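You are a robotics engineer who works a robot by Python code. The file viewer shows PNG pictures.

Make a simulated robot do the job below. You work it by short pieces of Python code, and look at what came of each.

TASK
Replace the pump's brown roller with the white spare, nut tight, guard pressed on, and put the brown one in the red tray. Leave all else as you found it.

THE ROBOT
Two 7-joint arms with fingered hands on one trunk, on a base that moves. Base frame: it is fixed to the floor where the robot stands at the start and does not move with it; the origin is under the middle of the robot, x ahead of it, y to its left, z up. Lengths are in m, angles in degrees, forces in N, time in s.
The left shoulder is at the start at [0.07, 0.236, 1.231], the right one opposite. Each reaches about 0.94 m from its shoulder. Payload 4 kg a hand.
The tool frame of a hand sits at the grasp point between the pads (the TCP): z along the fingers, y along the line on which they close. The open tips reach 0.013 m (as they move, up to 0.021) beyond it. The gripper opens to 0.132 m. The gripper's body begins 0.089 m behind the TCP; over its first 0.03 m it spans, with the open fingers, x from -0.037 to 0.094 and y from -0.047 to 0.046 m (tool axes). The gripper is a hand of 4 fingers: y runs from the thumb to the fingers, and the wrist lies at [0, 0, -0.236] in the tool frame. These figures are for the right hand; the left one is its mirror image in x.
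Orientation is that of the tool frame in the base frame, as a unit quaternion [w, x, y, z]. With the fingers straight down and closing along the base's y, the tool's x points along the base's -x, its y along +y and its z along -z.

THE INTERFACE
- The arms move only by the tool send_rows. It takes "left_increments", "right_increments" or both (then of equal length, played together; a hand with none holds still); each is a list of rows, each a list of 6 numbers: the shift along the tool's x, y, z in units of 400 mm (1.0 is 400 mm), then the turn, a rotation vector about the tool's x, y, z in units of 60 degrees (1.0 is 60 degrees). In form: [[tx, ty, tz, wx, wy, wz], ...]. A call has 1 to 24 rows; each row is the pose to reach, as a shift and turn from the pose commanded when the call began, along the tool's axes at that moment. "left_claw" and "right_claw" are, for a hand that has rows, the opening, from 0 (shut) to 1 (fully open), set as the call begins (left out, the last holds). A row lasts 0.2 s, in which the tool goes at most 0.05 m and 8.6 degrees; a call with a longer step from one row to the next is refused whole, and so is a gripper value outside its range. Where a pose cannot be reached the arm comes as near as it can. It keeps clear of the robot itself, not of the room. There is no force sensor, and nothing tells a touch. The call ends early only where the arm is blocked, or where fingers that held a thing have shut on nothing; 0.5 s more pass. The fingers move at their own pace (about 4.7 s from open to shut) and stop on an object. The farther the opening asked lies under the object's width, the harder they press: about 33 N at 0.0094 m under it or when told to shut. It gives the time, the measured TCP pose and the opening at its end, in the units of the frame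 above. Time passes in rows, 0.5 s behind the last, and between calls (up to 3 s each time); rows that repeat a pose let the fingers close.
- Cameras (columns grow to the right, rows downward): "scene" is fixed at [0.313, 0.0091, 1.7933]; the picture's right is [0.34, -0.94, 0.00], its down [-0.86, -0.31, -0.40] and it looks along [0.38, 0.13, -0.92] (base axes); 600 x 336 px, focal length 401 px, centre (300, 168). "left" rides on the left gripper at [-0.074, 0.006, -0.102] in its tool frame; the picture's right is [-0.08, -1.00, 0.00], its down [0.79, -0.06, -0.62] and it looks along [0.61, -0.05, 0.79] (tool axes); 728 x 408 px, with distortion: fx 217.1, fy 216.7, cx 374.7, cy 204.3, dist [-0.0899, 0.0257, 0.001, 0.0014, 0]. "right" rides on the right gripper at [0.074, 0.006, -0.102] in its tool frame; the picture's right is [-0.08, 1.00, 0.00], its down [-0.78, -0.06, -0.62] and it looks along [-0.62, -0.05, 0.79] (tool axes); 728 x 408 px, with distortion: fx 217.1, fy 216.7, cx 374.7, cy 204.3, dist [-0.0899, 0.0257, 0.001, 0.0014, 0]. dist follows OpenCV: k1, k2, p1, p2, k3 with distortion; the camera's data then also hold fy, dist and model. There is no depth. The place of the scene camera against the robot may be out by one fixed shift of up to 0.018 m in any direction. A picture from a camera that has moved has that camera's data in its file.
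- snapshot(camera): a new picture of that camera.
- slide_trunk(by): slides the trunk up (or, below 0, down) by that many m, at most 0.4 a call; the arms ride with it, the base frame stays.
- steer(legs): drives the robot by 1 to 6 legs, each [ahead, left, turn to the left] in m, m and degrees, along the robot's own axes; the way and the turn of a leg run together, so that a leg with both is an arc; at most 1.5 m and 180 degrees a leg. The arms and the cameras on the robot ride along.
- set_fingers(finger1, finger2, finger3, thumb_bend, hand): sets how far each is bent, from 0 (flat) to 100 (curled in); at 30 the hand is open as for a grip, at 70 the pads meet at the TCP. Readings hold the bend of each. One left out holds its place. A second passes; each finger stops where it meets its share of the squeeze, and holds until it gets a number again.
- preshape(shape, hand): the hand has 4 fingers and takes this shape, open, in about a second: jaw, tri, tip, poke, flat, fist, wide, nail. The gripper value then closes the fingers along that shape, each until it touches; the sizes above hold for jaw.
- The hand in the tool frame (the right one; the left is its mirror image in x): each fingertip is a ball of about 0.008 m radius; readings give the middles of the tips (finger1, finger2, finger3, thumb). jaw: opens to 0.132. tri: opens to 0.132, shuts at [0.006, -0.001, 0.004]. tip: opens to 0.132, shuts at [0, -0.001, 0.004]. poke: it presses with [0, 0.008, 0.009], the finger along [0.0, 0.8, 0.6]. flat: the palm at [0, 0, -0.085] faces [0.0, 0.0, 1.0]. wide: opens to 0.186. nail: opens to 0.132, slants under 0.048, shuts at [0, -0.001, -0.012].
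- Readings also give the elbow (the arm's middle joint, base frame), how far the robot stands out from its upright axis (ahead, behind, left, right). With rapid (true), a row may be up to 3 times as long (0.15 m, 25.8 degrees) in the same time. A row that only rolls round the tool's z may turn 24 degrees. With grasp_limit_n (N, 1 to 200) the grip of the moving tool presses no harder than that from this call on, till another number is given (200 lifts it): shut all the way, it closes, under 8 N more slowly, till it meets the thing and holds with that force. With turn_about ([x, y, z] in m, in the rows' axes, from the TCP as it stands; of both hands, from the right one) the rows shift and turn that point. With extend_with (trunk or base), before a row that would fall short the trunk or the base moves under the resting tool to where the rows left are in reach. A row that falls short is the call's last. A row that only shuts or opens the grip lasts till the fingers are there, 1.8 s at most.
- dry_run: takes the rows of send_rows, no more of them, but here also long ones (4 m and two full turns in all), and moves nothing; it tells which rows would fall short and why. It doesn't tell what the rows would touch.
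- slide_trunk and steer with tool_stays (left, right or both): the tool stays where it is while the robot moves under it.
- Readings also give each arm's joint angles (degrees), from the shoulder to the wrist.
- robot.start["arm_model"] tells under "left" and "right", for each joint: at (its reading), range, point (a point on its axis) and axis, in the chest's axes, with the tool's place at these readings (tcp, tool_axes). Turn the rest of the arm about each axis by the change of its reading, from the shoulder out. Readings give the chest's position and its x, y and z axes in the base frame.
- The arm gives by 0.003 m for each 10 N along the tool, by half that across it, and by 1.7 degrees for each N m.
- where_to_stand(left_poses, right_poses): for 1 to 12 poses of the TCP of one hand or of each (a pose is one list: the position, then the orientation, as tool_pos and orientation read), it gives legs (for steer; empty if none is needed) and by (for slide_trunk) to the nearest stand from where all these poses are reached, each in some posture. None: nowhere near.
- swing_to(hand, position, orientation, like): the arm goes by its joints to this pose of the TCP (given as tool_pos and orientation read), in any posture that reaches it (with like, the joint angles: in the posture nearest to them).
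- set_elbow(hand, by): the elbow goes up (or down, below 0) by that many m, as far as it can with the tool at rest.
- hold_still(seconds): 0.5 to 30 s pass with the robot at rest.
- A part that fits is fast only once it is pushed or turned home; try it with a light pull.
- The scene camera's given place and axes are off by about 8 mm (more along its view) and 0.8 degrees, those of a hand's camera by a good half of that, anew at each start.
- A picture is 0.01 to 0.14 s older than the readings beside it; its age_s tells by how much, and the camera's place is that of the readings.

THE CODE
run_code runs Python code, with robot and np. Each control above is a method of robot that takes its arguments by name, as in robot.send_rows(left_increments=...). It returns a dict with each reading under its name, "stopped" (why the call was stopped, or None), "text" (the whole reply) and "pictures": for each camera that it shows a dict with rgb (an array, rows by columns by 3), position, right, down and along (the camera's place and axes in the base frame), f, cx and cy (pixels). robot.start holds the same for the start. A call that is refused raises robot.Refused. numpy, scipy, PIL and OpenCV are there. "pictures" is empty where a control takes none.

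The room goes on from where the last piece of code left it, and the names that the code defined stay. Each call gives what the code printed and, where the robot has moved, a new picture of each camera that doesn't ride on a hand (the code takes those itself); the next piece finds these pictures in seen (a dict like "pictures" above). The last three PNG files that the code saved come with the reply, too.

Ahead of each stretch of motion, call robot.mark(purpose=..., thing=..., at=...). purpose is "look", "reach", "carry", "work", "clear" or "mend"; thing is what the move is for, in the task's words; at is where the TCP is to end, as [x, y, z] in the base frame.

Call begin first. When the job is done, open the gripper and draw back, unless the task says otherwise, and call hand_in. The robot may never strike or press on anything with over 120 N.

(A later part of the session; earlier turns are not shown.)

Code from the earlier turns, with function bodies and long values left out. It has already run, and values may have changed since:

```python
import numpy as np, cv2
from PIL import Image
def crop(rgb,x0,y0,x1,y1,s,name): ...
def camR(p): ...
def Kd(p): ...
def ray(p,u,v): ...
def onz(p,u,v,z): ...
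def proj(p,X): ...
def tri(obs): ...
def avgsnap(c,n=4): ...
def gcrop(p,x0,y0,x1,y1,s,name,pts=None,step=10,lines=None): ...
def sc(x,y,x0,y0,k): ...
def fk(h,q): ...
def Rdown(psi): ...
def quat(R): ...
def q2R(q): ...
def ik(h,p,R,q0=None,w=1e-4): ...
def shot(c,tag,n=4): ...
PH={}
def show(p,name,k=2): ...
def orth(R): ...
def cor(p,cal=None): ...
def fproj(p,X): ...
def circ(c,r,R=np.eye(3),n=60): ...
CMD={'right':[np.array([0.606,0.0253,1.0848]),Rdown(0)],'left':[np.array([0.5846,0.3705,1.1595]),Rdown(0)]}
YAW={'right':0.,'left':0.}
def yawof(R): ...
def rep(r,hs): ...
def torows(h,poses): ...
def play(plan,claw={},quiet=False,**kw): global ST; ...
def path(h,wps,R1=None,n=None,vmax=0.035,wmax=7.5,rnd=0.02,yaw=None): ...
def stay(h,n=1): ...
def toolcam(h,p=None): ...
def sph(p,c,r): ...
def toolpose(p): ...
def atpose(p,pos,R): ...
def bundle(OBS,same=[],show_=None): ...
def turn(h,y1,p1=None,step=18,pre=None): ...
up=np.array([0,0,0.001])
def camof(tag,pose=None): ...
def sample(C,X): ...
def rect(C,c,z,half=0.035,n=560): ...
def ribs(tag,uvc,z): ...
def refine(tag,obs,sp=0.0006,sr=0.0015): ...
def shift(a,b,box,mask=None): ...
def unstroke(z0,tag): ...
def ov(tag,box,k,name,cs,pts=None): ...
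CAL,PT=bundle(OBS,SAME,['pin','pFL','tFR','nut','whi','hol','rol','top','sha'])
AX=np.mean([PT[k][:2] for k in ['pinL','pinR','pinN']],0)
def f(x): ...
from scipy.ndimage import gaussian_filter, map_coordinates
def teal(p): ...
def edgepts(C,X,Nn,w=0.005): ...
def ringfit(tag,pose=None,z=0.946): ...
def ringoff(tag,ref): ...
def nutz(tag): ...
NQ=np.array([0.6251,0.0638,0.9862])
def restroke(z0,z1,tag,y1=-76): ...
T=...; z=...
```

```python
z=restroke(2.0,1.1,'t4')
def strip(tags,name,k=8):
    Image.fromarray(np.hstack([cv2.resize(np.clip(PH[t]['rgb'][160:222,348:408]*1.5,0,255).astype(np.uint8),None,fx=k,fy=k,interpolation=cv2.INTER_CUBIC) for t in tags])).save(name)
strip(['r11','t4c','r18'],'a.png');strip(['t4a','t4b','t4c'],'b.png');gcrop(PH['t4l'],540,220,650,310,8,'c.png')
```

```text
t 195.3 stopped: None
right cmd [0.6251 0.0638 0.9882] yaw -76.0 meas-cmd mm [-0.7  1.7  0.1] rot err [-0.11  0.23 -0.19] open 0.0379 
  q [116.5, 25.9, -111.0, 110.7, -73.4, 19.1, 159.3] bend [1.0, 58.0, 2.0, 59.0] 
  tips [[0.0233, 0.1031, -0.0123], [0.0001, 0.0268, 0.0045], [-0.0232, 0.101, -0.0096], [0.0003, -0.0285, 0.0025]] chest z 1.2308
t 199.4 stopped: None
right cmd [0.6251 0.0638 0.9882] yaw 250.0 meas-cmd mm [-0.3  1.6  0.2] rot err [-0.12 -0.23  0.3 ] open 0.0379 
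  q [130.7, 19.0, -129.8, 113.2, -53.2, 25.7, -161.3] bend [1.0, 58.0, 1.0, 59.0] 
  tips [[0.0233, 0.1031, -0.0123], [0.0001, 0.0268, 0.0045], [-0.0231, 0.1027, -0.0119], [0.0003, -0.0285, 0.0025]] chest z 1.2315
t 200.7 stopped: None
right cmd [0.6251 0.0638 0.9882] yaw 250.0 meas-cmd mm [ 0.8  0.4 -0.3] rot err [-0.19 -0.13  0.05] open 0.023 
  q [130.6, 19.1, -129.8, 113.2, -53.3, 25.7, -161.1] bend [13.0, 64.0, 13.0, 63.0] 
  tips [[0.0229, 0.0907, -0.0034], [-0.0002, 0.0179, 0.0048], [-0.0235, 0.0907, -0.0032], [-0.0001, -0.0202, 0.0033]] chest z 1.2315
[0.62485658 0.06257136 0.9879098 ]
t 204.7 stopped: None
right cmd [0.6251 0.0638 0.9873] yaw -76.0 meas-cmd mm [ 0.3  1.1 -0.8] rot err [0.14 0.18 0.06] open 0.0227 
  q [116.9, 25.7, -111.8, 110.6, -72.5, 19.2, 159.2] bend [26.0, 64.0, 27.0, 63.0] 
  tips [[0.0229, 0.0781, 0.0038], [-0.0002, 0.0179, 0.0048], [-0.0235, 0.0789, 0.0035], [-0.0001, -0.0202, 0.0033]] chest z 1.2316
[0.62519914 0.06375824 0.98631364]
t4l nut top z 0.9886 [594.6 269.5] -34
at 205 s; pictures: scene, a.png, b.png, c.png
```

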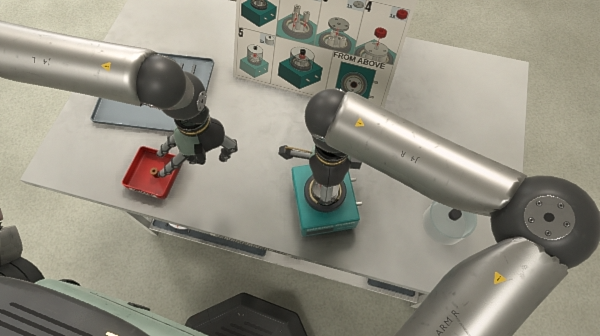

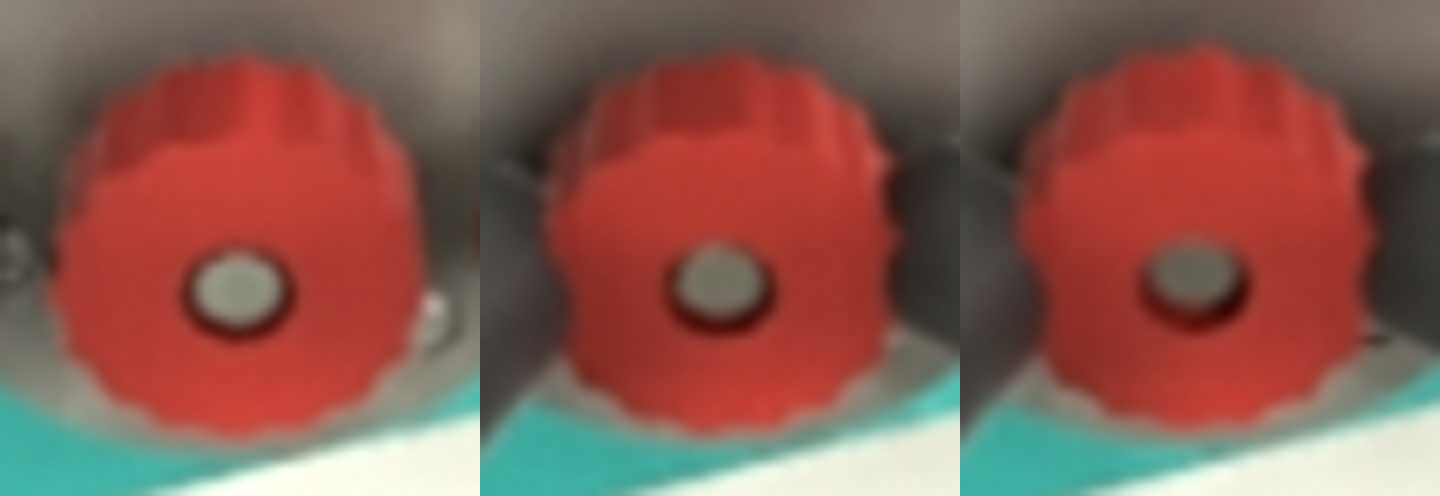

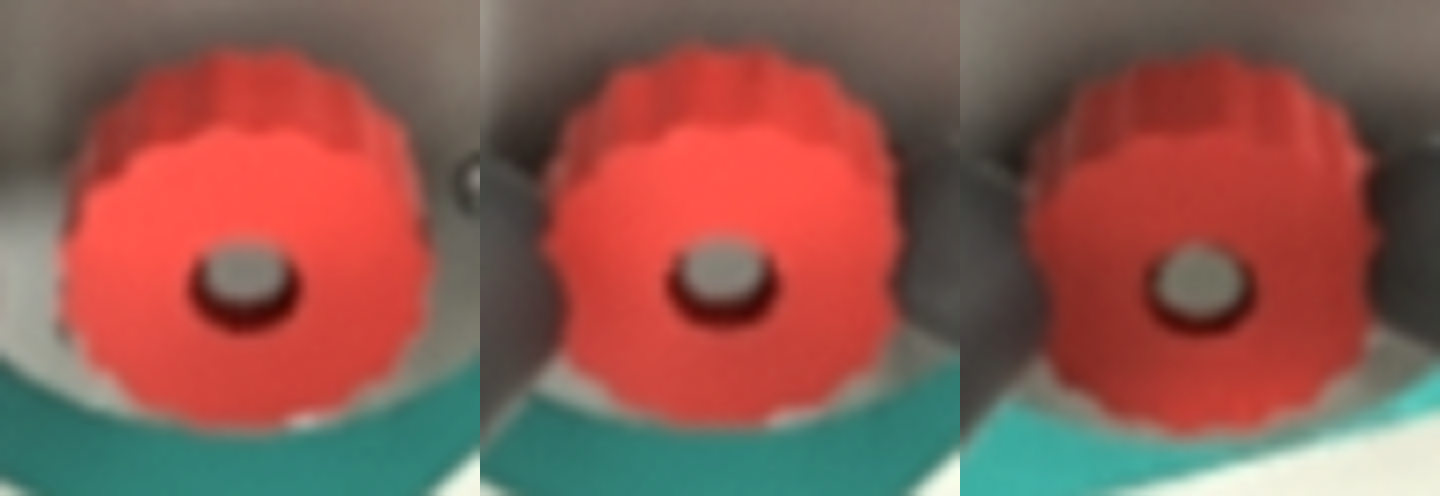

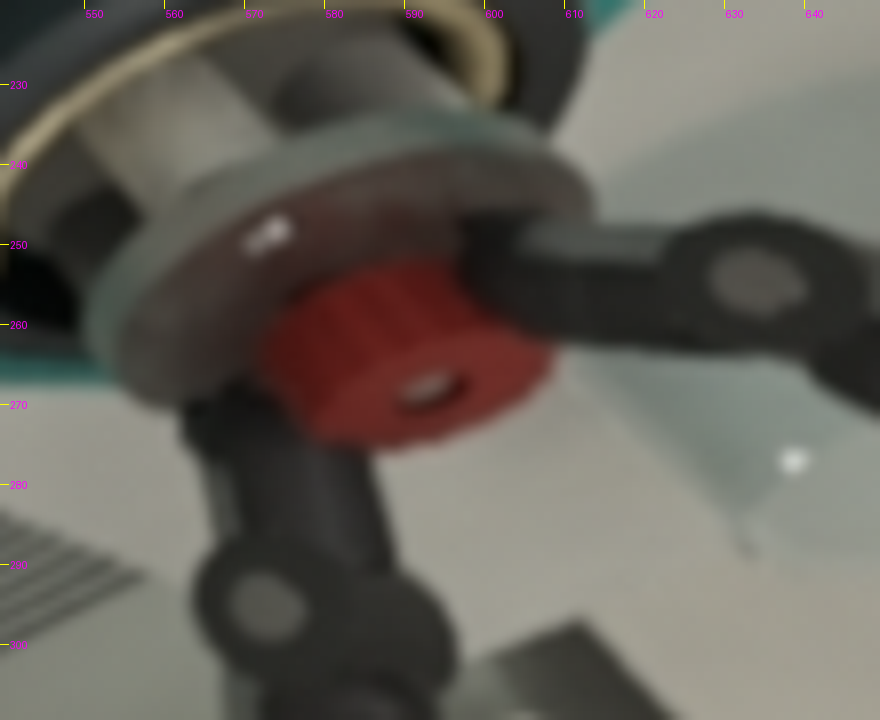

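```python
robot.mark(purpose="reach",thing="nut",at=list(NQ+1.2*up))
play({'right':[(NQ+1.8*up,CMD['right'][1])]*3},claw={'right':0.038})
play({'right':turn('right',150,NQ+1.0*up,step=22)})
shot('right','t5a')
play({'right':stay('right',1)},claw={'right':0.012})
print(toolpose(shot('right','t5b'))[0])
robot.mark(purpose="work",thing="nut",at=list(NQ+0.5*up))
play({'right':turn('right',45,NQ+0.5*up,step=18)})
print(toolpose(shot('right','t5c'))[0]);shot('left','t5l');shot('scene','t5s')
from scipy.ndimage import gaussian_filter1d as gf
def hole(tag):
    im=PH[tag]['rgb'].astype(float)[186:208,366:390];red=(im[...,0]-im[...,1]);m=np.clip(1-red/np.percentile(red,80),0,1);m=np.clip((m-0.3)/0.3,0,1)
    yy,xx=np.mgrid[186:208,366:390];return (m*xx).sum()/m.sum(),(m*yy).sum()/m.sum()
def ribphase(tag):
    tc=cor(toolcam('right',PH[tag]));uv=hole(tag);c=onz(tc,*uv,0.0);a=np.radians(np.arange(360));rr=np.linspace(0.0125,0.0145,9)
    X=np.stack([c[0]-rr[:,None]*np.cos(a),c[1]+rr[:,None]*np.sin(a),np.zeros((9,360))],-1)
    s_=sample(tc,X);v=((s_[...,0]-s_[...,1])/(s_[...,0]+s_[...,1])).clip(0,1).mean(0);v=v-gf(v,10,mode='wrap')
    w=np.cos((((np.degrees(a)+180)%360)-180).clip(-55,55)/55*np.pi/2)
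    F=np.sum(w*v*np.exp(-16j*a));ph=-np.degrees(np.angle(F))/16;y=yawof(toolpose(PH[tag])[1])
    print(tag,'hole',np.round(uv,1),'in hand %.1f'%ph,'yaw %.1f'%y,'world phase %.1f'%((ph+y)%22.5),'amp %.2f'%abs(F))
for t in ['r11','r12','r13','r14','r15','t4b','t4c','t5a','t5b','t5c']:ribphase(t)
strip(['r11','t5b','t5c'],'a.png');gcrop(PH['t5l'],540,220,650,310,8,'c.png')
```

```text
t 206.5 stopped: None
right cmd [0.6251 0.0638 0.988 ] yaw -76.0 meas-cmd mm [-0.9  1.9  0.2] rot err [0.05 0.25 0.06] open 0.039 
  q [117.0, 25.7, -111.7, 110.7, -72.6, 19.3, 159.2] bend [2.0, 58.0, 0.0, 58.0] 
  tips [[0.0228, 0.1021, -0.0118], [-0.0002, 0.0267, 0.0047], [-0.0234, 0.1029, -0.0125], [-0.0003, -0.0291, 0.0033]] chest z 1.2316
t 209.3 stopped: None
right cmd [0.6251 0.0638 0.9872] yaw 150.0 meas-cmd mm [-0.9  1.2 -1.2] rot err [-0.27  0.31  0.09] open 0.0392 
  q [130.1, 18.9, -129.4, 112.8, -53.7, 25.9, -61.2] bend [2.0, 58.0, 1.0, 58.0] 
  tips [[0.0228, 0.1021, -0.0118], [-0.0002, 0.0267, 0.0047], [-0.0232, 0.1022, -0.0117], [-0.0003, -0.0291, 0.0033]] chest z 1.2308
t 210.6 stopped: None
right cmd [0.6251 0.0638 0.9872] yaw 150.0 meas-cmd mm [-0.7  1.5 -1.7] rot err [-0.3   0.2  -0.27] open 0.0234 
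  q [130.0, 19.0, -129.4, 112.8, -53.8, 25.8, -61.0] bend [11.0, 64.0, 11.0, 63.0] 
  tips [[0.0226, 0.0934, -0.0044], [-0.0005, 0.0177, 0.0045], [-0.023, 0.0933, -0.0048], [0.0002, -0.0205, 0.0033]] chest z 1.2308
[0.62372779 0.06482912 0.98580424]
t 212.5 stopped: None
right cmd [0.6251 0.0638 0.9867] yaw 45.0 meas-cmd mm [ 0.4  0.9 -0.3] rot err [ 0.04 -0.11 -0.23] open 0.0227 
  q [121.4, 24.1, -117.7, 111.6, -66.6, 21.2, 40.2] bend [26.0, 64.0, 26.0, 63.0] 
  tips [[0.023, 0.0784, 0.0042], [-0.0005, 0.0177, 0.0045], [-0.0223, 0.0782, 0.0045], [0.0001, -0.0191, 0.003]] chest z 1.2312
[0.62553478 0.06437593 0.98622261]
r11 hole [377.3 196.1] in hand -5.0 yaw -75.2 world phase 9.8 amp 1.22
r12 hole [379.  196.5] in hand -5.0 yaw -75.3 world phase 9.7 amp 1.37
r13 hole [377.6 199.4] in hand 5.5 yaw -29.9 world phase 20.5 amp 1.30
r14 hole [377.3 198.7] in hand 6.1 yaw 105.1 world phase 21.2 amp 1.45
r15 hole [377.4 198.3] in hand 5.1 yaw -109.8 world phase 7.8 amp 1.20
t4b hole [378.1 194.7] in hand 6.2 yaw -109.9 world phase 8.8 amp 1.14
t4c hole [377.6 195.4] in hand -10.1 yaw -75.9 world phase 4.0 amp 1.53
t5a hole [377.8 194.1] in hand -10.5 yaw 150.1 world phase 4.6 amp 1.24
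t5b hole [378.5 194.6] in hand -8.8 yaw 149.8 world phase 6.0 amp 1.21
t5c hole [378.2 194.9] in hand -6.2 yaw 44.8 world phase 16.1 amp 1.18
at 213 s; pictures: scene, a.png, c.png
```

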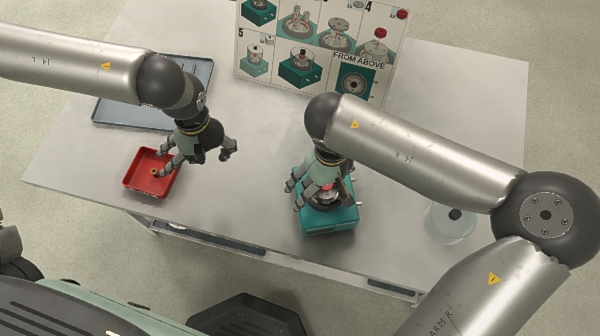

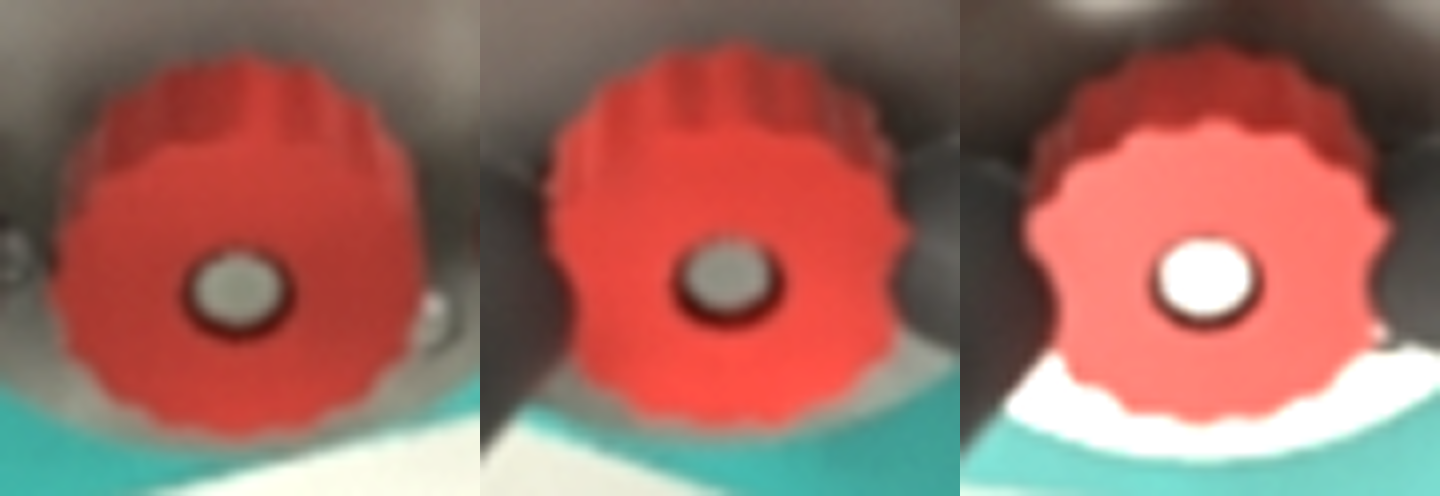

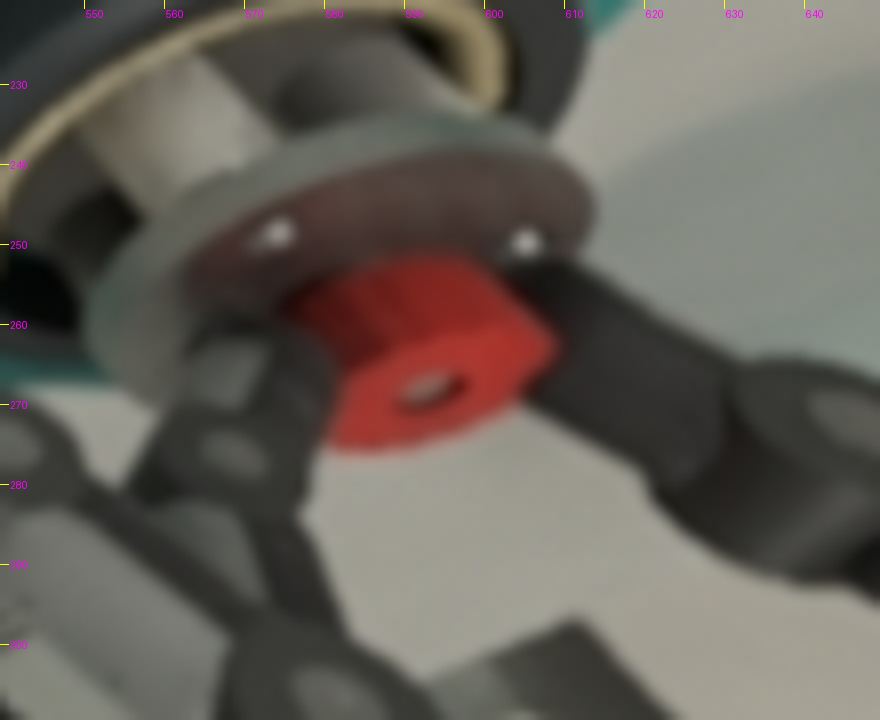

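```python
def ribphase(tag):
    tc=cor(toolcam('right',PH[tag]));uv=hole(tag);c=onz(tc,*uv,0.0);a=np.radians(np.arange(360));rr=np.linspace(0.0125,0.0145,9)
    X=np.stack([c[0]-rr[:,None]*np.cos(a),c[1]+rr[:,None]*np.sin(a),np.zeros((9,360))],-1)
    s_=sample(tc,X);v=((s_[...,0]-s_[...,1])/(s_[...,0]+s_[...,1])).clip(0,1).mean(0);v=v-gf(v,10,mode='wrap')
    w=np.cos((((np.degrees(a)+180)%360)-180).clip(-55,55)/55*np.pi/2)
    F=np.sum(w*v*np.exp(-16j*a));ph=-np.degrees(np.angle(F))/16;y=yawof(toolpose(PH[tag])[1])
    print(tag,'hole',np.round(uv,1),'in hand %.1f'%ph,'yaw %.1f'%y,'world phase %.1f'%((ph+y)%22.5),'amp %.2f'%abs(F));return ph
ph=ribphase('t5c');tags=['t5c']
for i in range(3):
    play({'right':turn('right',YAW['right']-16,step=7)},grasp_limit_n=30)
    t=f't6_{i}';shot('right',t);tags.append(t);p2=ribphase(t);slip=(p2-ph+3)%22.5-3;ph=p2;print('slip',round(slip,1))
    if slip>8:break
shot('scene','t6s');shot('left','t6l');print(shift('s55','t6s',(295,222,365,242)))
strip(tags,'a.png',6);gcrop(PH['t6l'],510,190,660,310,7,'c.png');gcrop(PH[tags[-1]],300,90,460,230,6,'b.png')
```

```text
t5c hole [378.2 194.9] in hand -6.2 yaw 44.8 world phase 16.1 amp 1.18
t 213.5 stopped: None
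right cmd [0.6251 0.0638 0.9867] yaw 29.0 meas-cmd mm [ 0.5  0.7 -0.5] rot err [ 0.08  0.14 -0.15] open 0.0221 
  q [119.8, 24.7, -115.6, 111.3, -68.7, 20.6, 55.6] bend [27.0, 65.0, 27.0, 64.0] 
  tips [[0.0233, 0.0767, 0.0029], [0.0007, 0.0172, 0.0042], [-0.0233, 0.0772, 0.0029], [0.0001, -0.0191, 0.003]] chest z 1.2311
t6_0 hole [378.2 195.2] in hand -5.3 yaw 28.8 world phase 1.0 amp 0.91
slip 0.9
t 214.4 stopped: None
right cmd [0.6251 0.0638 0.9867] yaw 13.0 meas-cmd mm [ 0.5  0.5 -0.8] rot err [ 0.09  0.24 -0.26] open 0.0221 
  q [118.9, 25.0, -114.4, 111.0, -69.9, 20.1, 71.3] bend [27.0, 65.0, 27.0, 64.0] 
  tips [[0.0233, 0.0767, 0.0029], [0.0007, 0.0172, 0.0042], [-0.0233, 0.0772, 0.0029], [0.0001, -0.0191, 0.003]] chest z 1.2311
t6_1 hole [378.2 195.5] in hand -5.4 yaw 12.8 world phase 7.4 amp 1.10
slip -0.1
t 215.3 stopped: None
right cmd [0.6251 0.0638 0.9867] yaw -3.0 meas-cmd mm [ 0.6  0.4 -0.8] rot err [0.12 0.23 0.25] open 0.0221 
  q [117.4, 25.6, -112.5, 110.7, -71.8, 19.5, 86.2] bend [27.0, 65.0, 27.0, 64.0] 
  tips [[0.0233, 0.0767, 0.0029], [0.0007, 0.0172, 0.0042], [-0.0233, 0.0772, 0.0029], [0.0001, -0.0191, 0.003]] chest z 1.2309
t6_2 hole [378.2 195.2] in hand -4.9 yaw -2.8 world phase 14.8 amp 1.14
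slip 0.5
(0.987, array([-0.01, -0.2 ]), -0.3)
at 215 s; pictures: scene, a.png, c.png, b.png
```

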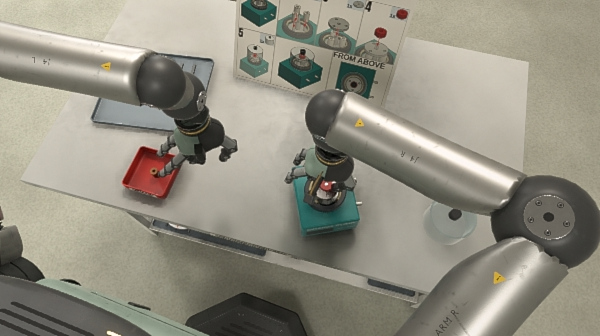

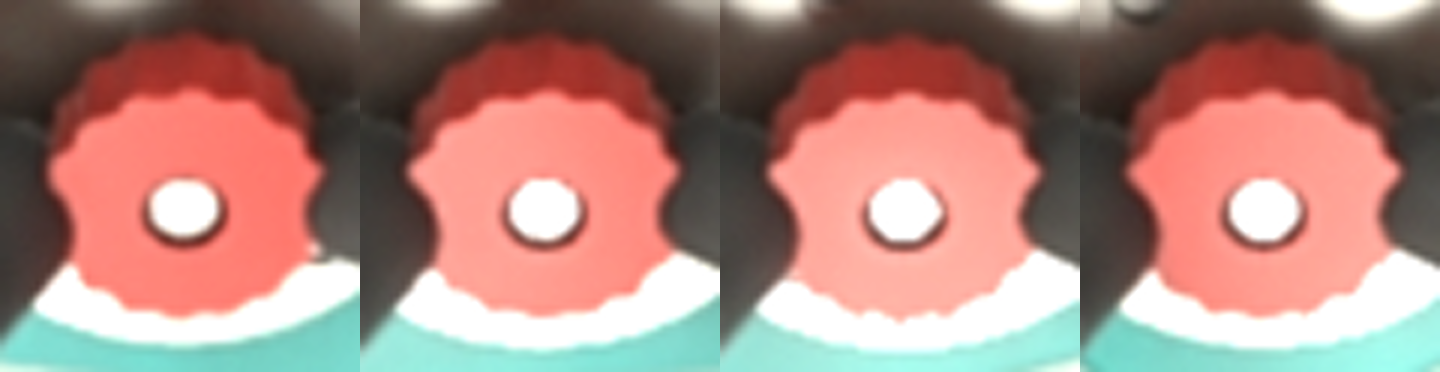

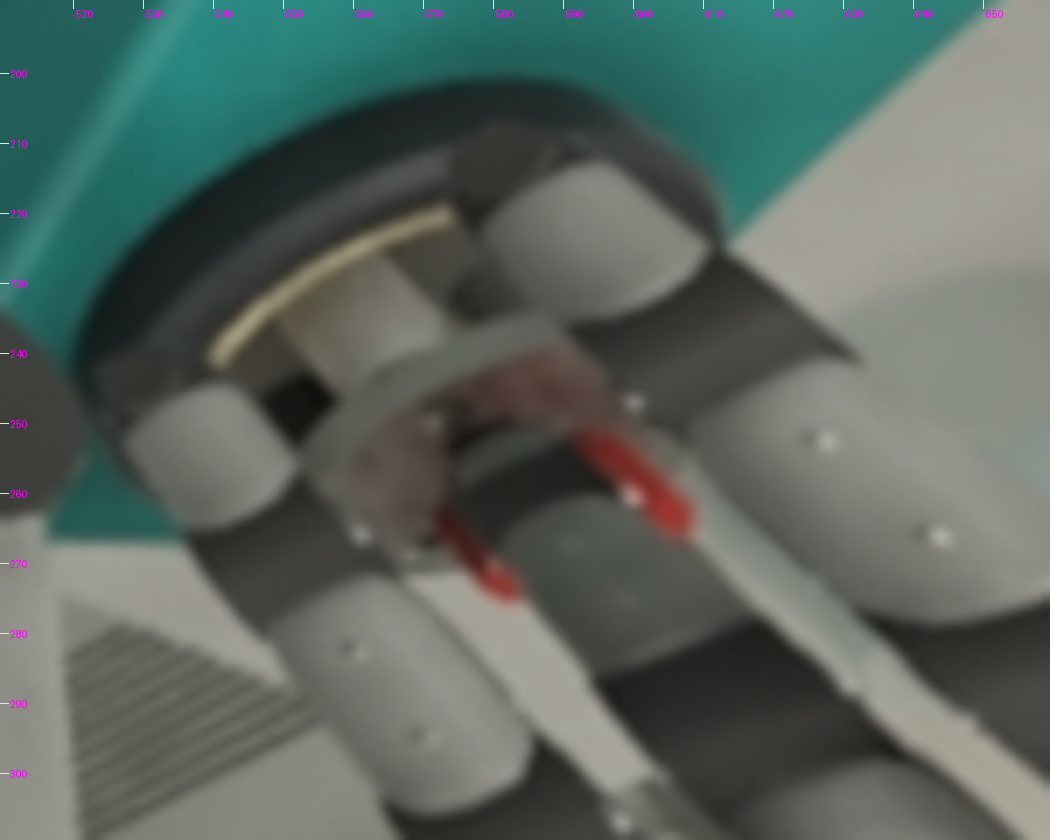

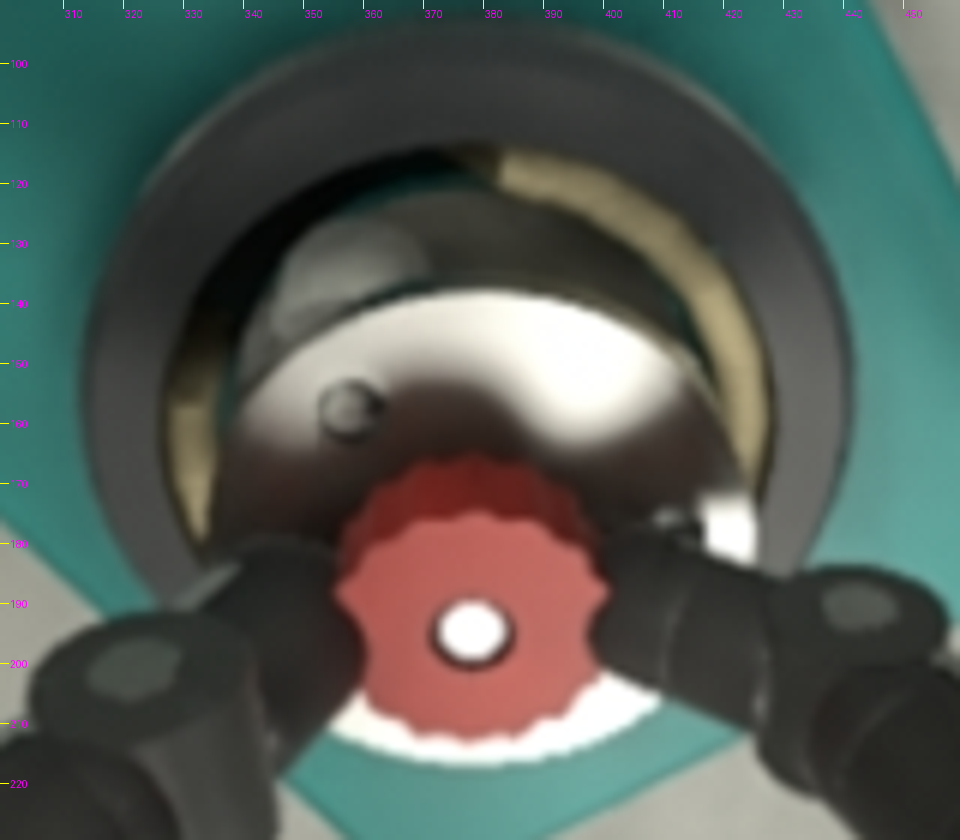

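```python
tags=[tags[-1]]
for i in range(4):
    play({'right':turn('right',YAW['right']-17,step=7)})
    t=f't7_{i}';shot('right',t);tags.append(t);p2=ribphase(t);slip=(p2-ph+2.5)%22.5-2.5;ph=p2
    shot('scene','t7s',2);sh=shift('t6s','t7s',(295,222,365,242));print('slip',round(slip,1),sh)
    if slip>8 or abs(sh[2])>1.5:break
shot('left','t7l')
strip(tags,'a.png',5);gcrop(PH['t7l'],510,190,660,310,7,'c.png');gcrop(PH[tags[-1]],300,90,460,230,6,'b.png')
```

```text
t 216.2 stopped: None
right cmd [0.6251 0.0638 0.9867] yaw -20.0 meas-cmd mm [0.  0.9 0.1] rot err [ 0.04  0.23 -0.04] open 0.0221 
  q [118.8, 24.9, -114.5, 110.9, -70.0, 20.2, 103.9] bend [27.0, 65.0, 27.0, 64.0] 
  tips [[0.0233, 0.0767, 0.0029], [0.0007, 0.0172, 0.0042], [-0.0233, 0.0772, 0.0029], [0.0001, -0.0191, 0.003]] chest z 1.2313
t7_0 hole [378.2 195.3] in hand -4.9 yaw -20.0 world phase 20.1 amp 1.27
slip -0.0 (0.998, array([ 0.02, -0.02]), 0.12)
t 217.2 stopped: None
right cmd [0.6251 0.0638 0.9867] yaw -37.0 meas-cmd mm [-0.3  0.6  0.1] rot err [ 0.07  0.22 -0.09] open 0.0221 
  q [118.1, 25.3, -113.5, 110.9, -70.9, 19.8, 120.7] bend [27.0, 65.0, 27.0, 64.0] 
  tips [[0.0233, 0.0767, 0.0029], [0.0007, 0.0172, 0.0042], [-0.0233, 0.0772, 0.0029], [0.0001, -0.0191, 0.003]] chest z 1.2312
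t7_1 hole [378.4 195.3] in hand -3.6 yaw -37.1 world phase 4.3 amp 1.40
slip 1.3 (0.995, array([ 0.04, -0.02]), 0.22)
t 218.2 stopped: None
right cmd [0.6251 0.0638 0.9867] yaw -54.0 meas-cmd mm [ 1.1  0.1 -0.5] rot err [-0.25  0.26 -0.  ] open 0.0221 
  q [119.3, 24.6, -115.1, 111.0, -69.4, 20.4, 138.1] bend [27.0, 65.0, 27.0, 64.0] 
  tips [[0.0233, 0.0767, 0.0029], [0.0007, 0.0172, 0.0042], [-0.0233, 0.0772, 0.0029], [0.0001, -0.0191, 0.003]] chest z 1.2314
t7_2 hole [378.1 196. ] in hand -0.2 yaw -53.9 world phase 13.4 amp 1.50
slip 3.4 (0.996, array([ 0.07, -0.01]), 0.26)
t 219.7 stopped: None
right cmd [0.6251 0.0638 0.9867] yaw -71.0 meas-cmd mm [-1.3  0.5 -1. ] rot err [0.04 0.25 0.54] open 0.0216 
  q [117.6, 25.4, -112.7, 110.9, -71.6, 19.5, 154.2] bend [27.0, 65.0, 27.0, 64.0] 
  tips [[0.0233, 0.0767, 0.0029], [0.0007, 0.0172, 0.0042], [-0.0233, 0.0772, 0.0029], [0.0001, -0.0191, 0.003]] chest z 1.2313
t7_3 hole [378.3 196.2] in hand 4.2 yaw -70.5 world phase 1.3 amp 1.47
slip 4.4 (0.995, array([0.06, 0.01]), 0.14)
at 220 s; pictures: scene, a.png, c.png, b.png
```

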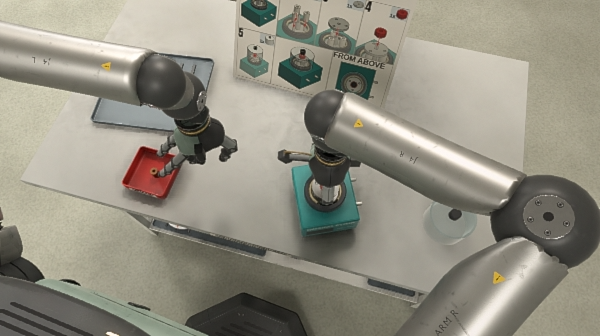

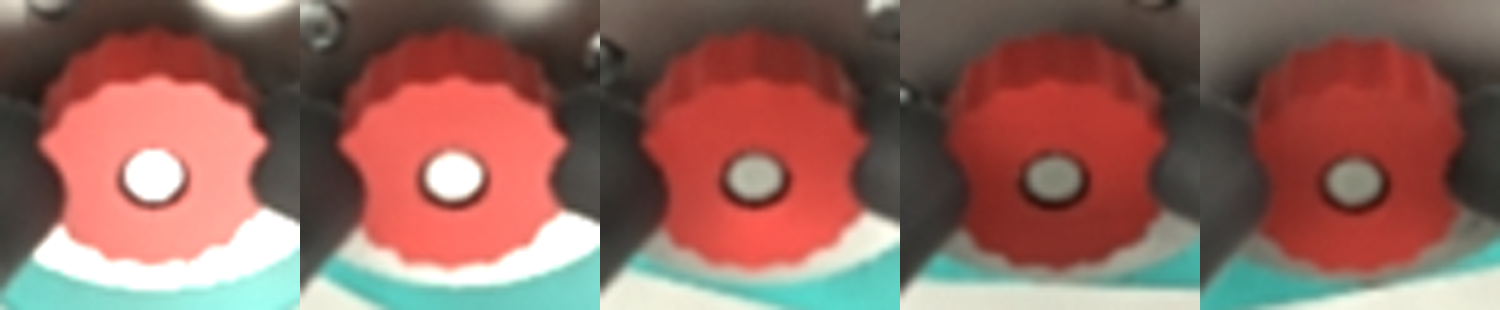

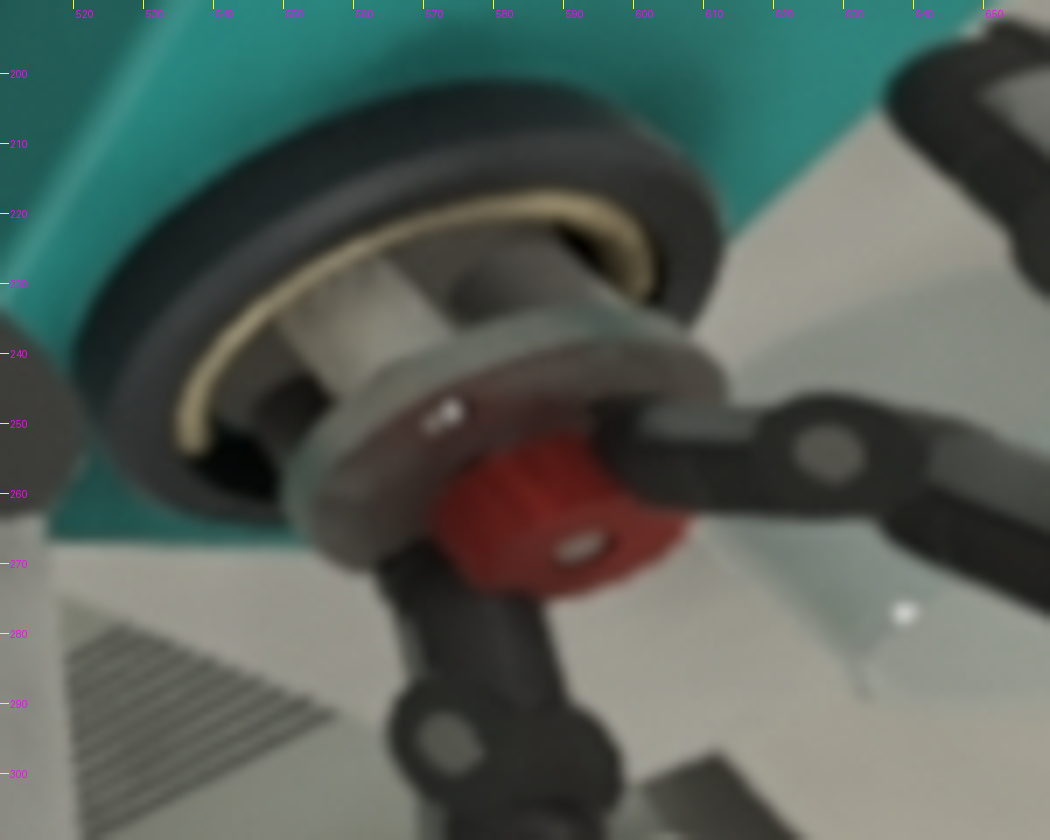

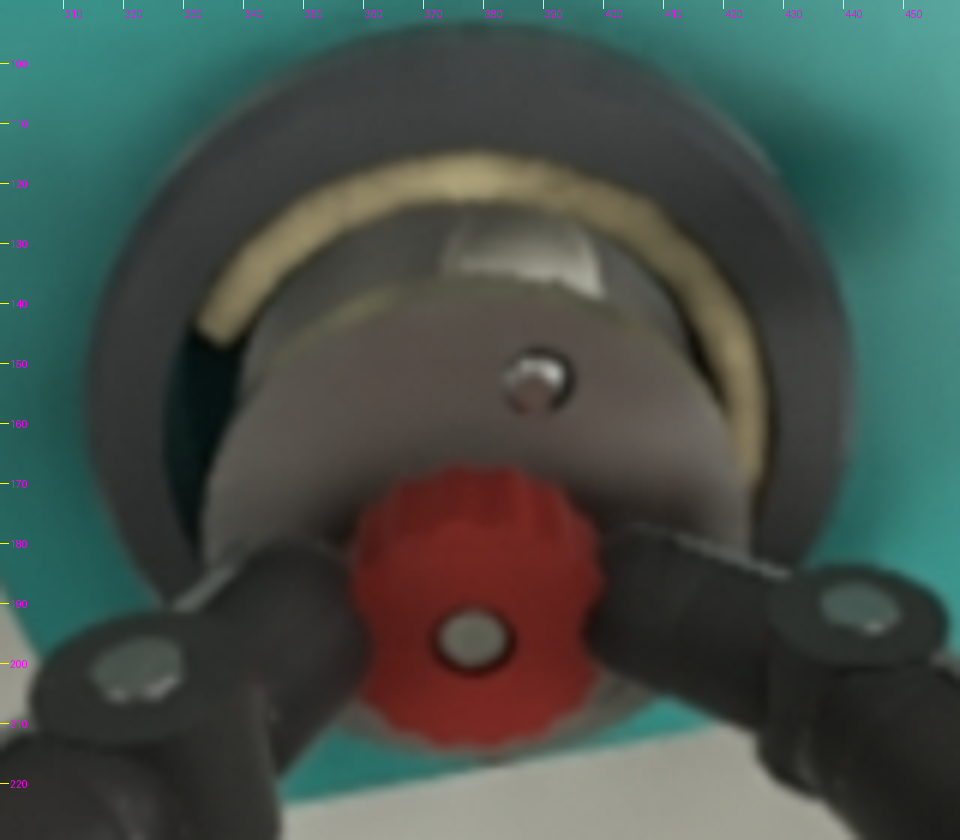

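```python
play({'right':turn('right',-86,step=7)})
shot('right','t8');p2=ribphase('t8');print('slip',(p2-ph+2.5)%22.5-2.5);ph=p2
shot('scene','t8s',2);print(shift('t6s','t8s',(295,222,365,242)))
def stud(tag):
    im=PH[tag]['rgb'].astype(float)[186:208,366:390];m=np.clip((im[...,1]-np.percentile(im[...,1],60))/(im[...,1].max()-np.percentile(im[...,1],60))-0.3,0,0.4)
    yy,xx=np.mgrid[186:208,366:390];c=np.array([(m*xx).sum(),(m*yy).sum()])/m.sum();print(tag,(c-hole(tag)).round(2),round(im[...,1].max()/np.median(im[...,0]),2))
for t in ['r11','r12','t4c','t7_1','t7_2','t7_3','t8','r17']:stud(t)
strip(['r11','t7_3','t8'],'a.png',8)
```

```text
t 220.7 stopped: None
right cmd [0.6251 0.0638 0.9867] yaw -86.0 meas-cmd mm [-1.3  0.8 -1. ] rot err [-0.25  0.23  0.62] open 0.0221 
  q [116.8, 25.4, -111.8, 110.7, -72.6, 19.1, 168.9] bend [27.0, 65.0, 27.0, 64.0] 
  tips [[0.0233, 0.0767, 0.0029], [0.0007, 0.0172, 0.0042], [-0.0233, 0.0772, 0.0029], [0.0001, -0.0191, 0.003]] chest z 1.2309
t8 hole [378.4 196.4] in hand 10.4 yaw -85.4 world phase 15.0 amp 1.36
slip 6.185831821118107
(0.993, array([ 0.06, -0.01]), 0.02)
r11 [-0.07 -0.52] 0.85
r12 [-0.07 -0.84] 0.91
t4c [-0.15 -1.06] 0.71
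t7_1 [ 0.1  -0.38] 0.93
t7_2 [ 0.2  -0.93] 1.02
t7_3 [-0.03 -0.39] 1.0
t8 [ 0.23 -0.27] 0.93
r17 [-0.03 -1.64] 0.57
at 221 s; pictures: scene, a.png
```

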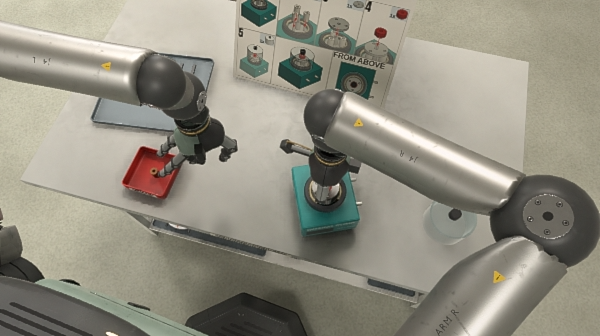

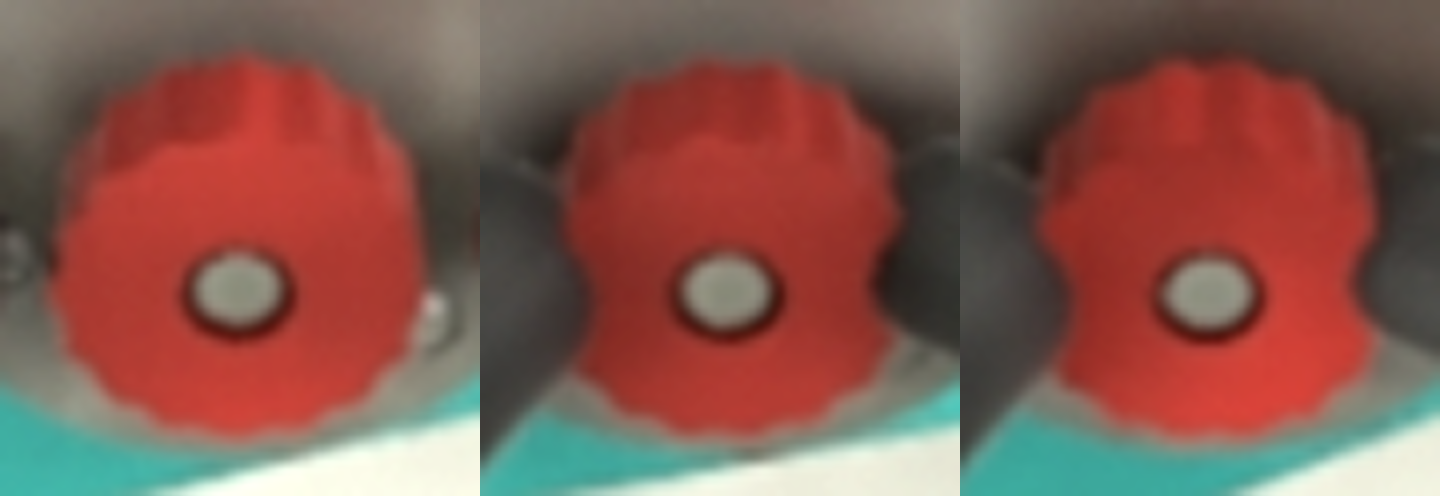

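```python
robot.mark(purpose="reach",thing="nut",at=list(NQ+1.0*up))
play({'right':[(NQ+1.8*up,CMD['right'][1])]*4},claw={'right':0.037})
shot('right','t9o');ribphase('t9o')
play({'right':turn('right',-25,NQ+1.2*up,step=18)})
shot('right','t9a');ribphase('t9a')
play({'right':stay('right',1)},claw={'right':0.010})
shot('right','t9b');ph=ribphase('t9b');tags=['t9b']
robot.mark(purpose="work",thing="nut",at=list(NQ+0.5*up))
for i in range(3):
    play({'right':turn('right',YAW['right']-16,NQ+0.5*up,step=7)})
    t=f't9_{i}';shot('right',t);tags.append(t);p2=ribphase(t);slip=(p2-ph+2.5)%22.5-2.5;ph=p2
    shot('scene','t9s',2);sh=shift('t6s','t9s',(295,222,365,242));print('slip',round(slip,1),sh)
    if slip>10.5 or abs(sh[2])>1.5:break
shot('left','t9l')
strip(tags,'a.png',6);gcrop(PH['t9l'],510,190,660,310,7,'c.png');gcrop(PH[tags[-1]],300,90,460,230,6,'b.png')
```

```text
t 222.6 stopped: None
right cmd [0.6251 0.0638 0.988 ] yaw -86.0 meas-cmd mm [-1.8  1.3 -0.2] rot err [-0.25  0.23 -0.03] open 0.0386 
  q [116.9, 25.4, -111.7, 110.6, -72.8, 19.2, 169.3] bend [2.0, 59.0, 1.0, 58.0] 
  tips [[0.0229, 0.1026, -0.0119], [-0.0006, 0.0253, 0.0058], [-0.0236, 0.1026, -0.0121], [0.0, -0.0281, 0.0038]] chest z 1.2309
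t9o hole [378.3 194.6] in hand -10.5 yaw -86.0 world phase 16.1 amp 1.33
t 223.9 stopped: None
right cmd [0.6251 0.0638 0.9874] yaw -25.0 meas-cmd mm [-1.4  1.1  0.3] rot err [0.02 0.11 0.18] open 0.0386 
  q [121.2, 24.2, -117.3, 111.4, -67.0, 21.3, 109.6] bend [2.0, 59.0, 1.0, 58.0] 
  tips [[0.0229, 0.1026, -0.0119], [-0.0006, 0.0253, 0.0058], [-0.0236, 0.1026, -0.0121], [0.0, -0.0281, 0.0038]] chest z 1.2299
t9a hole [377.9 194.8] in hand -4.9 yaw -24.8 world phase 15.3 amp 1.33
t 225.8 stopped: None
right cmd [0.6251 0.0638 0.9874] yaw -25.0 meas-cmd mm [ 0.6  0.8 -0.3] rot err [-0.09  0.14 -0.07] open 0.0233 
  q [121.1, 24.2, -117.2, 111.5, -67.1, 21.2, 110.0] bend [24.0, 65.0, 23.0, 63.0] 
  tips [[0.0224, 0.0801, 0.0031], [-0.0002, 0.0171, 0.004], [-0.0229, 0.0817, 0.0029], [-0.0004, -0.019, 0.0019]] chest z 1.2299
t9b hole [378.2 195.2] in hand -4.5 yaw -25.1 world phase 15.4 amp 1.15
t 226.8 stopped: None
right cmd [0.6251 0.0638 0.9867] yaw -41.0 meas-cmd mm [0.2 1.1 0.7] rot err [-0.13  0.29  0.65] open 0.0232 
  q [120.3, 24.5, -116.1, 111.3, -68.3, 20.9, 124.9] bend [26.0, 65.0, 24.0, 63.0] 
  tips [[0.0238, 0.0782, 0.0035], [-0.0002, 0.0171, 0.004], [-0.0224, 0.0793, 0.0037], [-0.0004, -0.019, 0.0019]] chest z 1.2299
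t9_0 hole [378.2 195.5] in hand 9.7 yaw -40.4 world phase 14.4 amp 1.43
slip 14.2 (0.994, array([ 0.02, -0.  ]), 0.32)
at 227 s; pictures: scene, a.png, c.png, b.png
```

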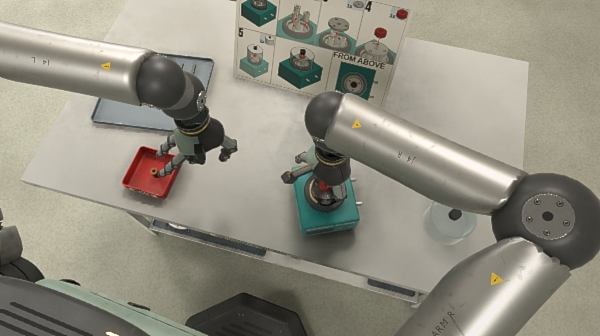

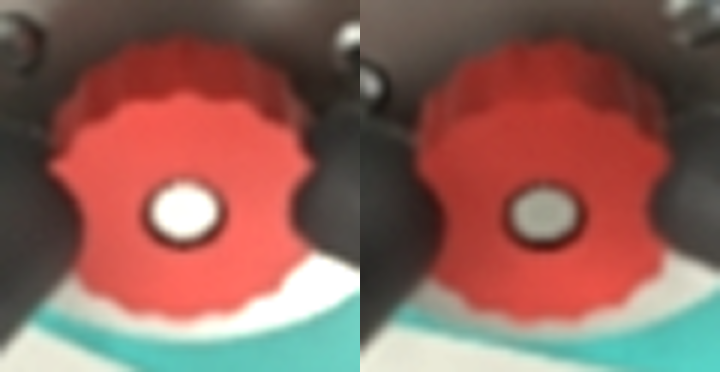

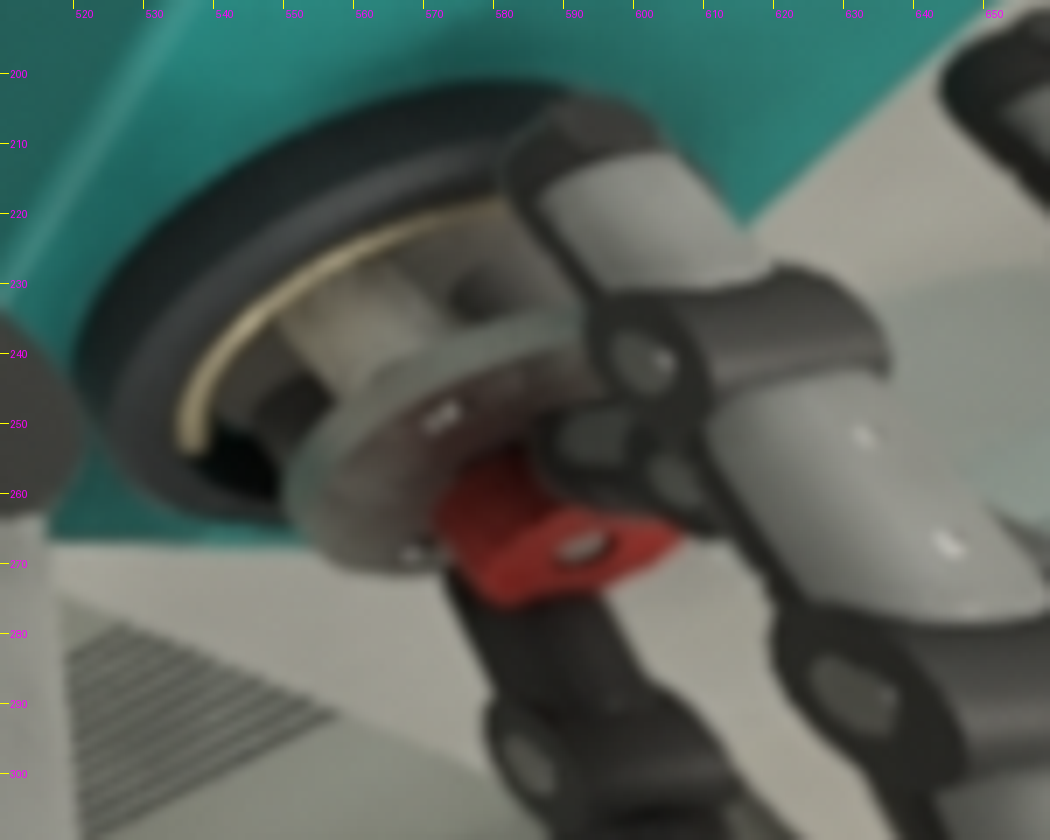

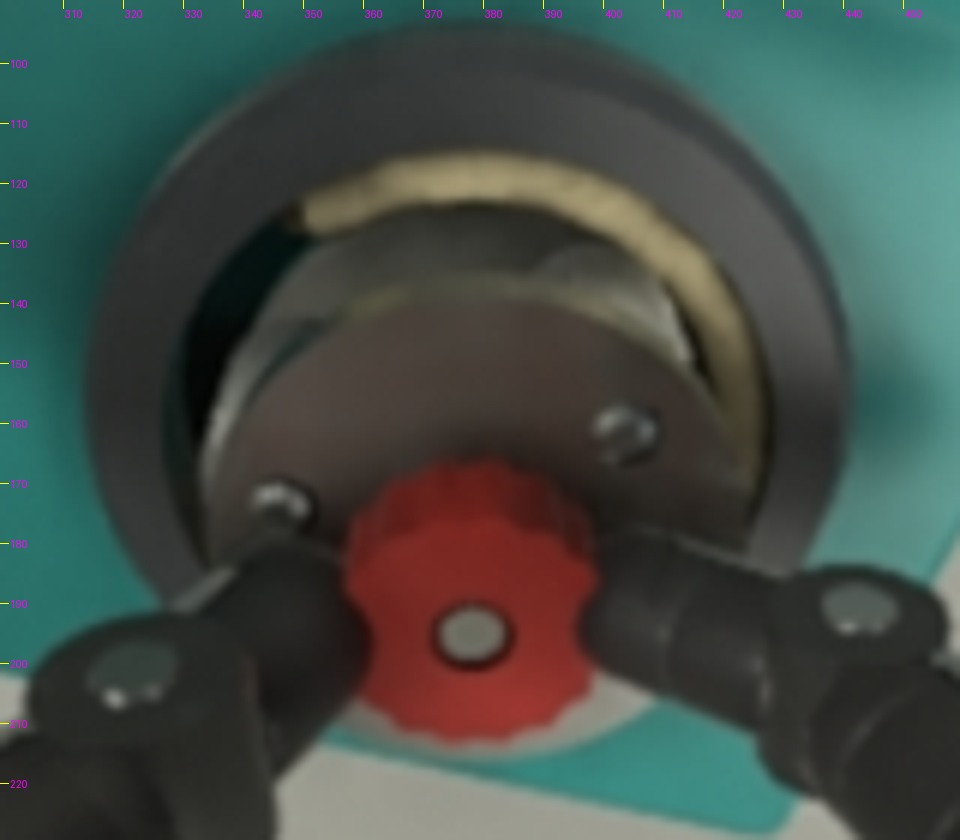

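```python
tags=[tags[-1]]
for i in range(1,3):
    play({'right':turn('right',YAW['right']-16,NQ+0.5*up,step=7)})
    t=f't9_{i}';shot('right',t);tags.append(t);p2=ribphase(t);slip=(p2-ph+2.5)%22.5-2.5;ph=p2
    shot('scene','t9s',2);sh=shift('t6s','t9s',(295,222,365,242));print('slip',round(slip,1),sh)
    if slip>10.5 or abs(sh[2])>1.5:break
shot('left','t9l')
strip(tags,'a.png',6);gcrop(PH['t9l'],510,190,660,310,7,'c.png');gcrop(PH[tags[-1]],300,90,460,230,6,'b.png')
```

```text
t 227.8 stopped: None
right cmd [0.6251 0.0638 0.9867] yaw -57.0 meas-cmd mm [-1.2  1.6  1.2] rot err [0.26 0.25 0.54] open 0.0233 
  q [118.6, 25.2, -113.9, 111.0, -70.3, 20.2, 140.3] bend [26.0, 65.0, 24.0, 63.0] 
  tips [[0.0238, 0.0782, 0.0035], [-0.0002, 0.0171, 0.004], [-0.0224, 0.0793, 0.0037], [-0.0004, -0.019, 0.0019]] chest z 1.23
t9_1 hole [378.4 196.2] in hand -6.5 yaw -56.4 world phase 4.6 amp 1.27
slip 6.3 (0.997, array([ 0.09, -0.02]), 0.19)
t 228.9 stopped: None
right cmd [0.6251 0.0638 0.9867] yaw -73.0 meas-cmd mm [-3.7  4.9  1.2] rot err [-0.02  0.16  0.09] open 0.0219 
  q [117.6, 25.1, -112.5, 110.9, -71.6, 19.6, 157.0] bend [26.0, 65.0, 24.0, 64.0] 
  tips [[0.0238, 0.0782, 0.0035], [-0.0002, 0.0171, 0.004], [-0.0224, 0.0793, 0.0037], [0.0, -0.0182, 0.0021]] chest z 1.231
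t9_2 hole [379.  201.1] in hand 3.8 yaw -72.9 world phase 20.9 amp 1.34
slip 10.3 (0.996, array([ 0.11, -0.01]), 0.16)
at 229 s; pictures: scene, a.png, c.png, b.png
```

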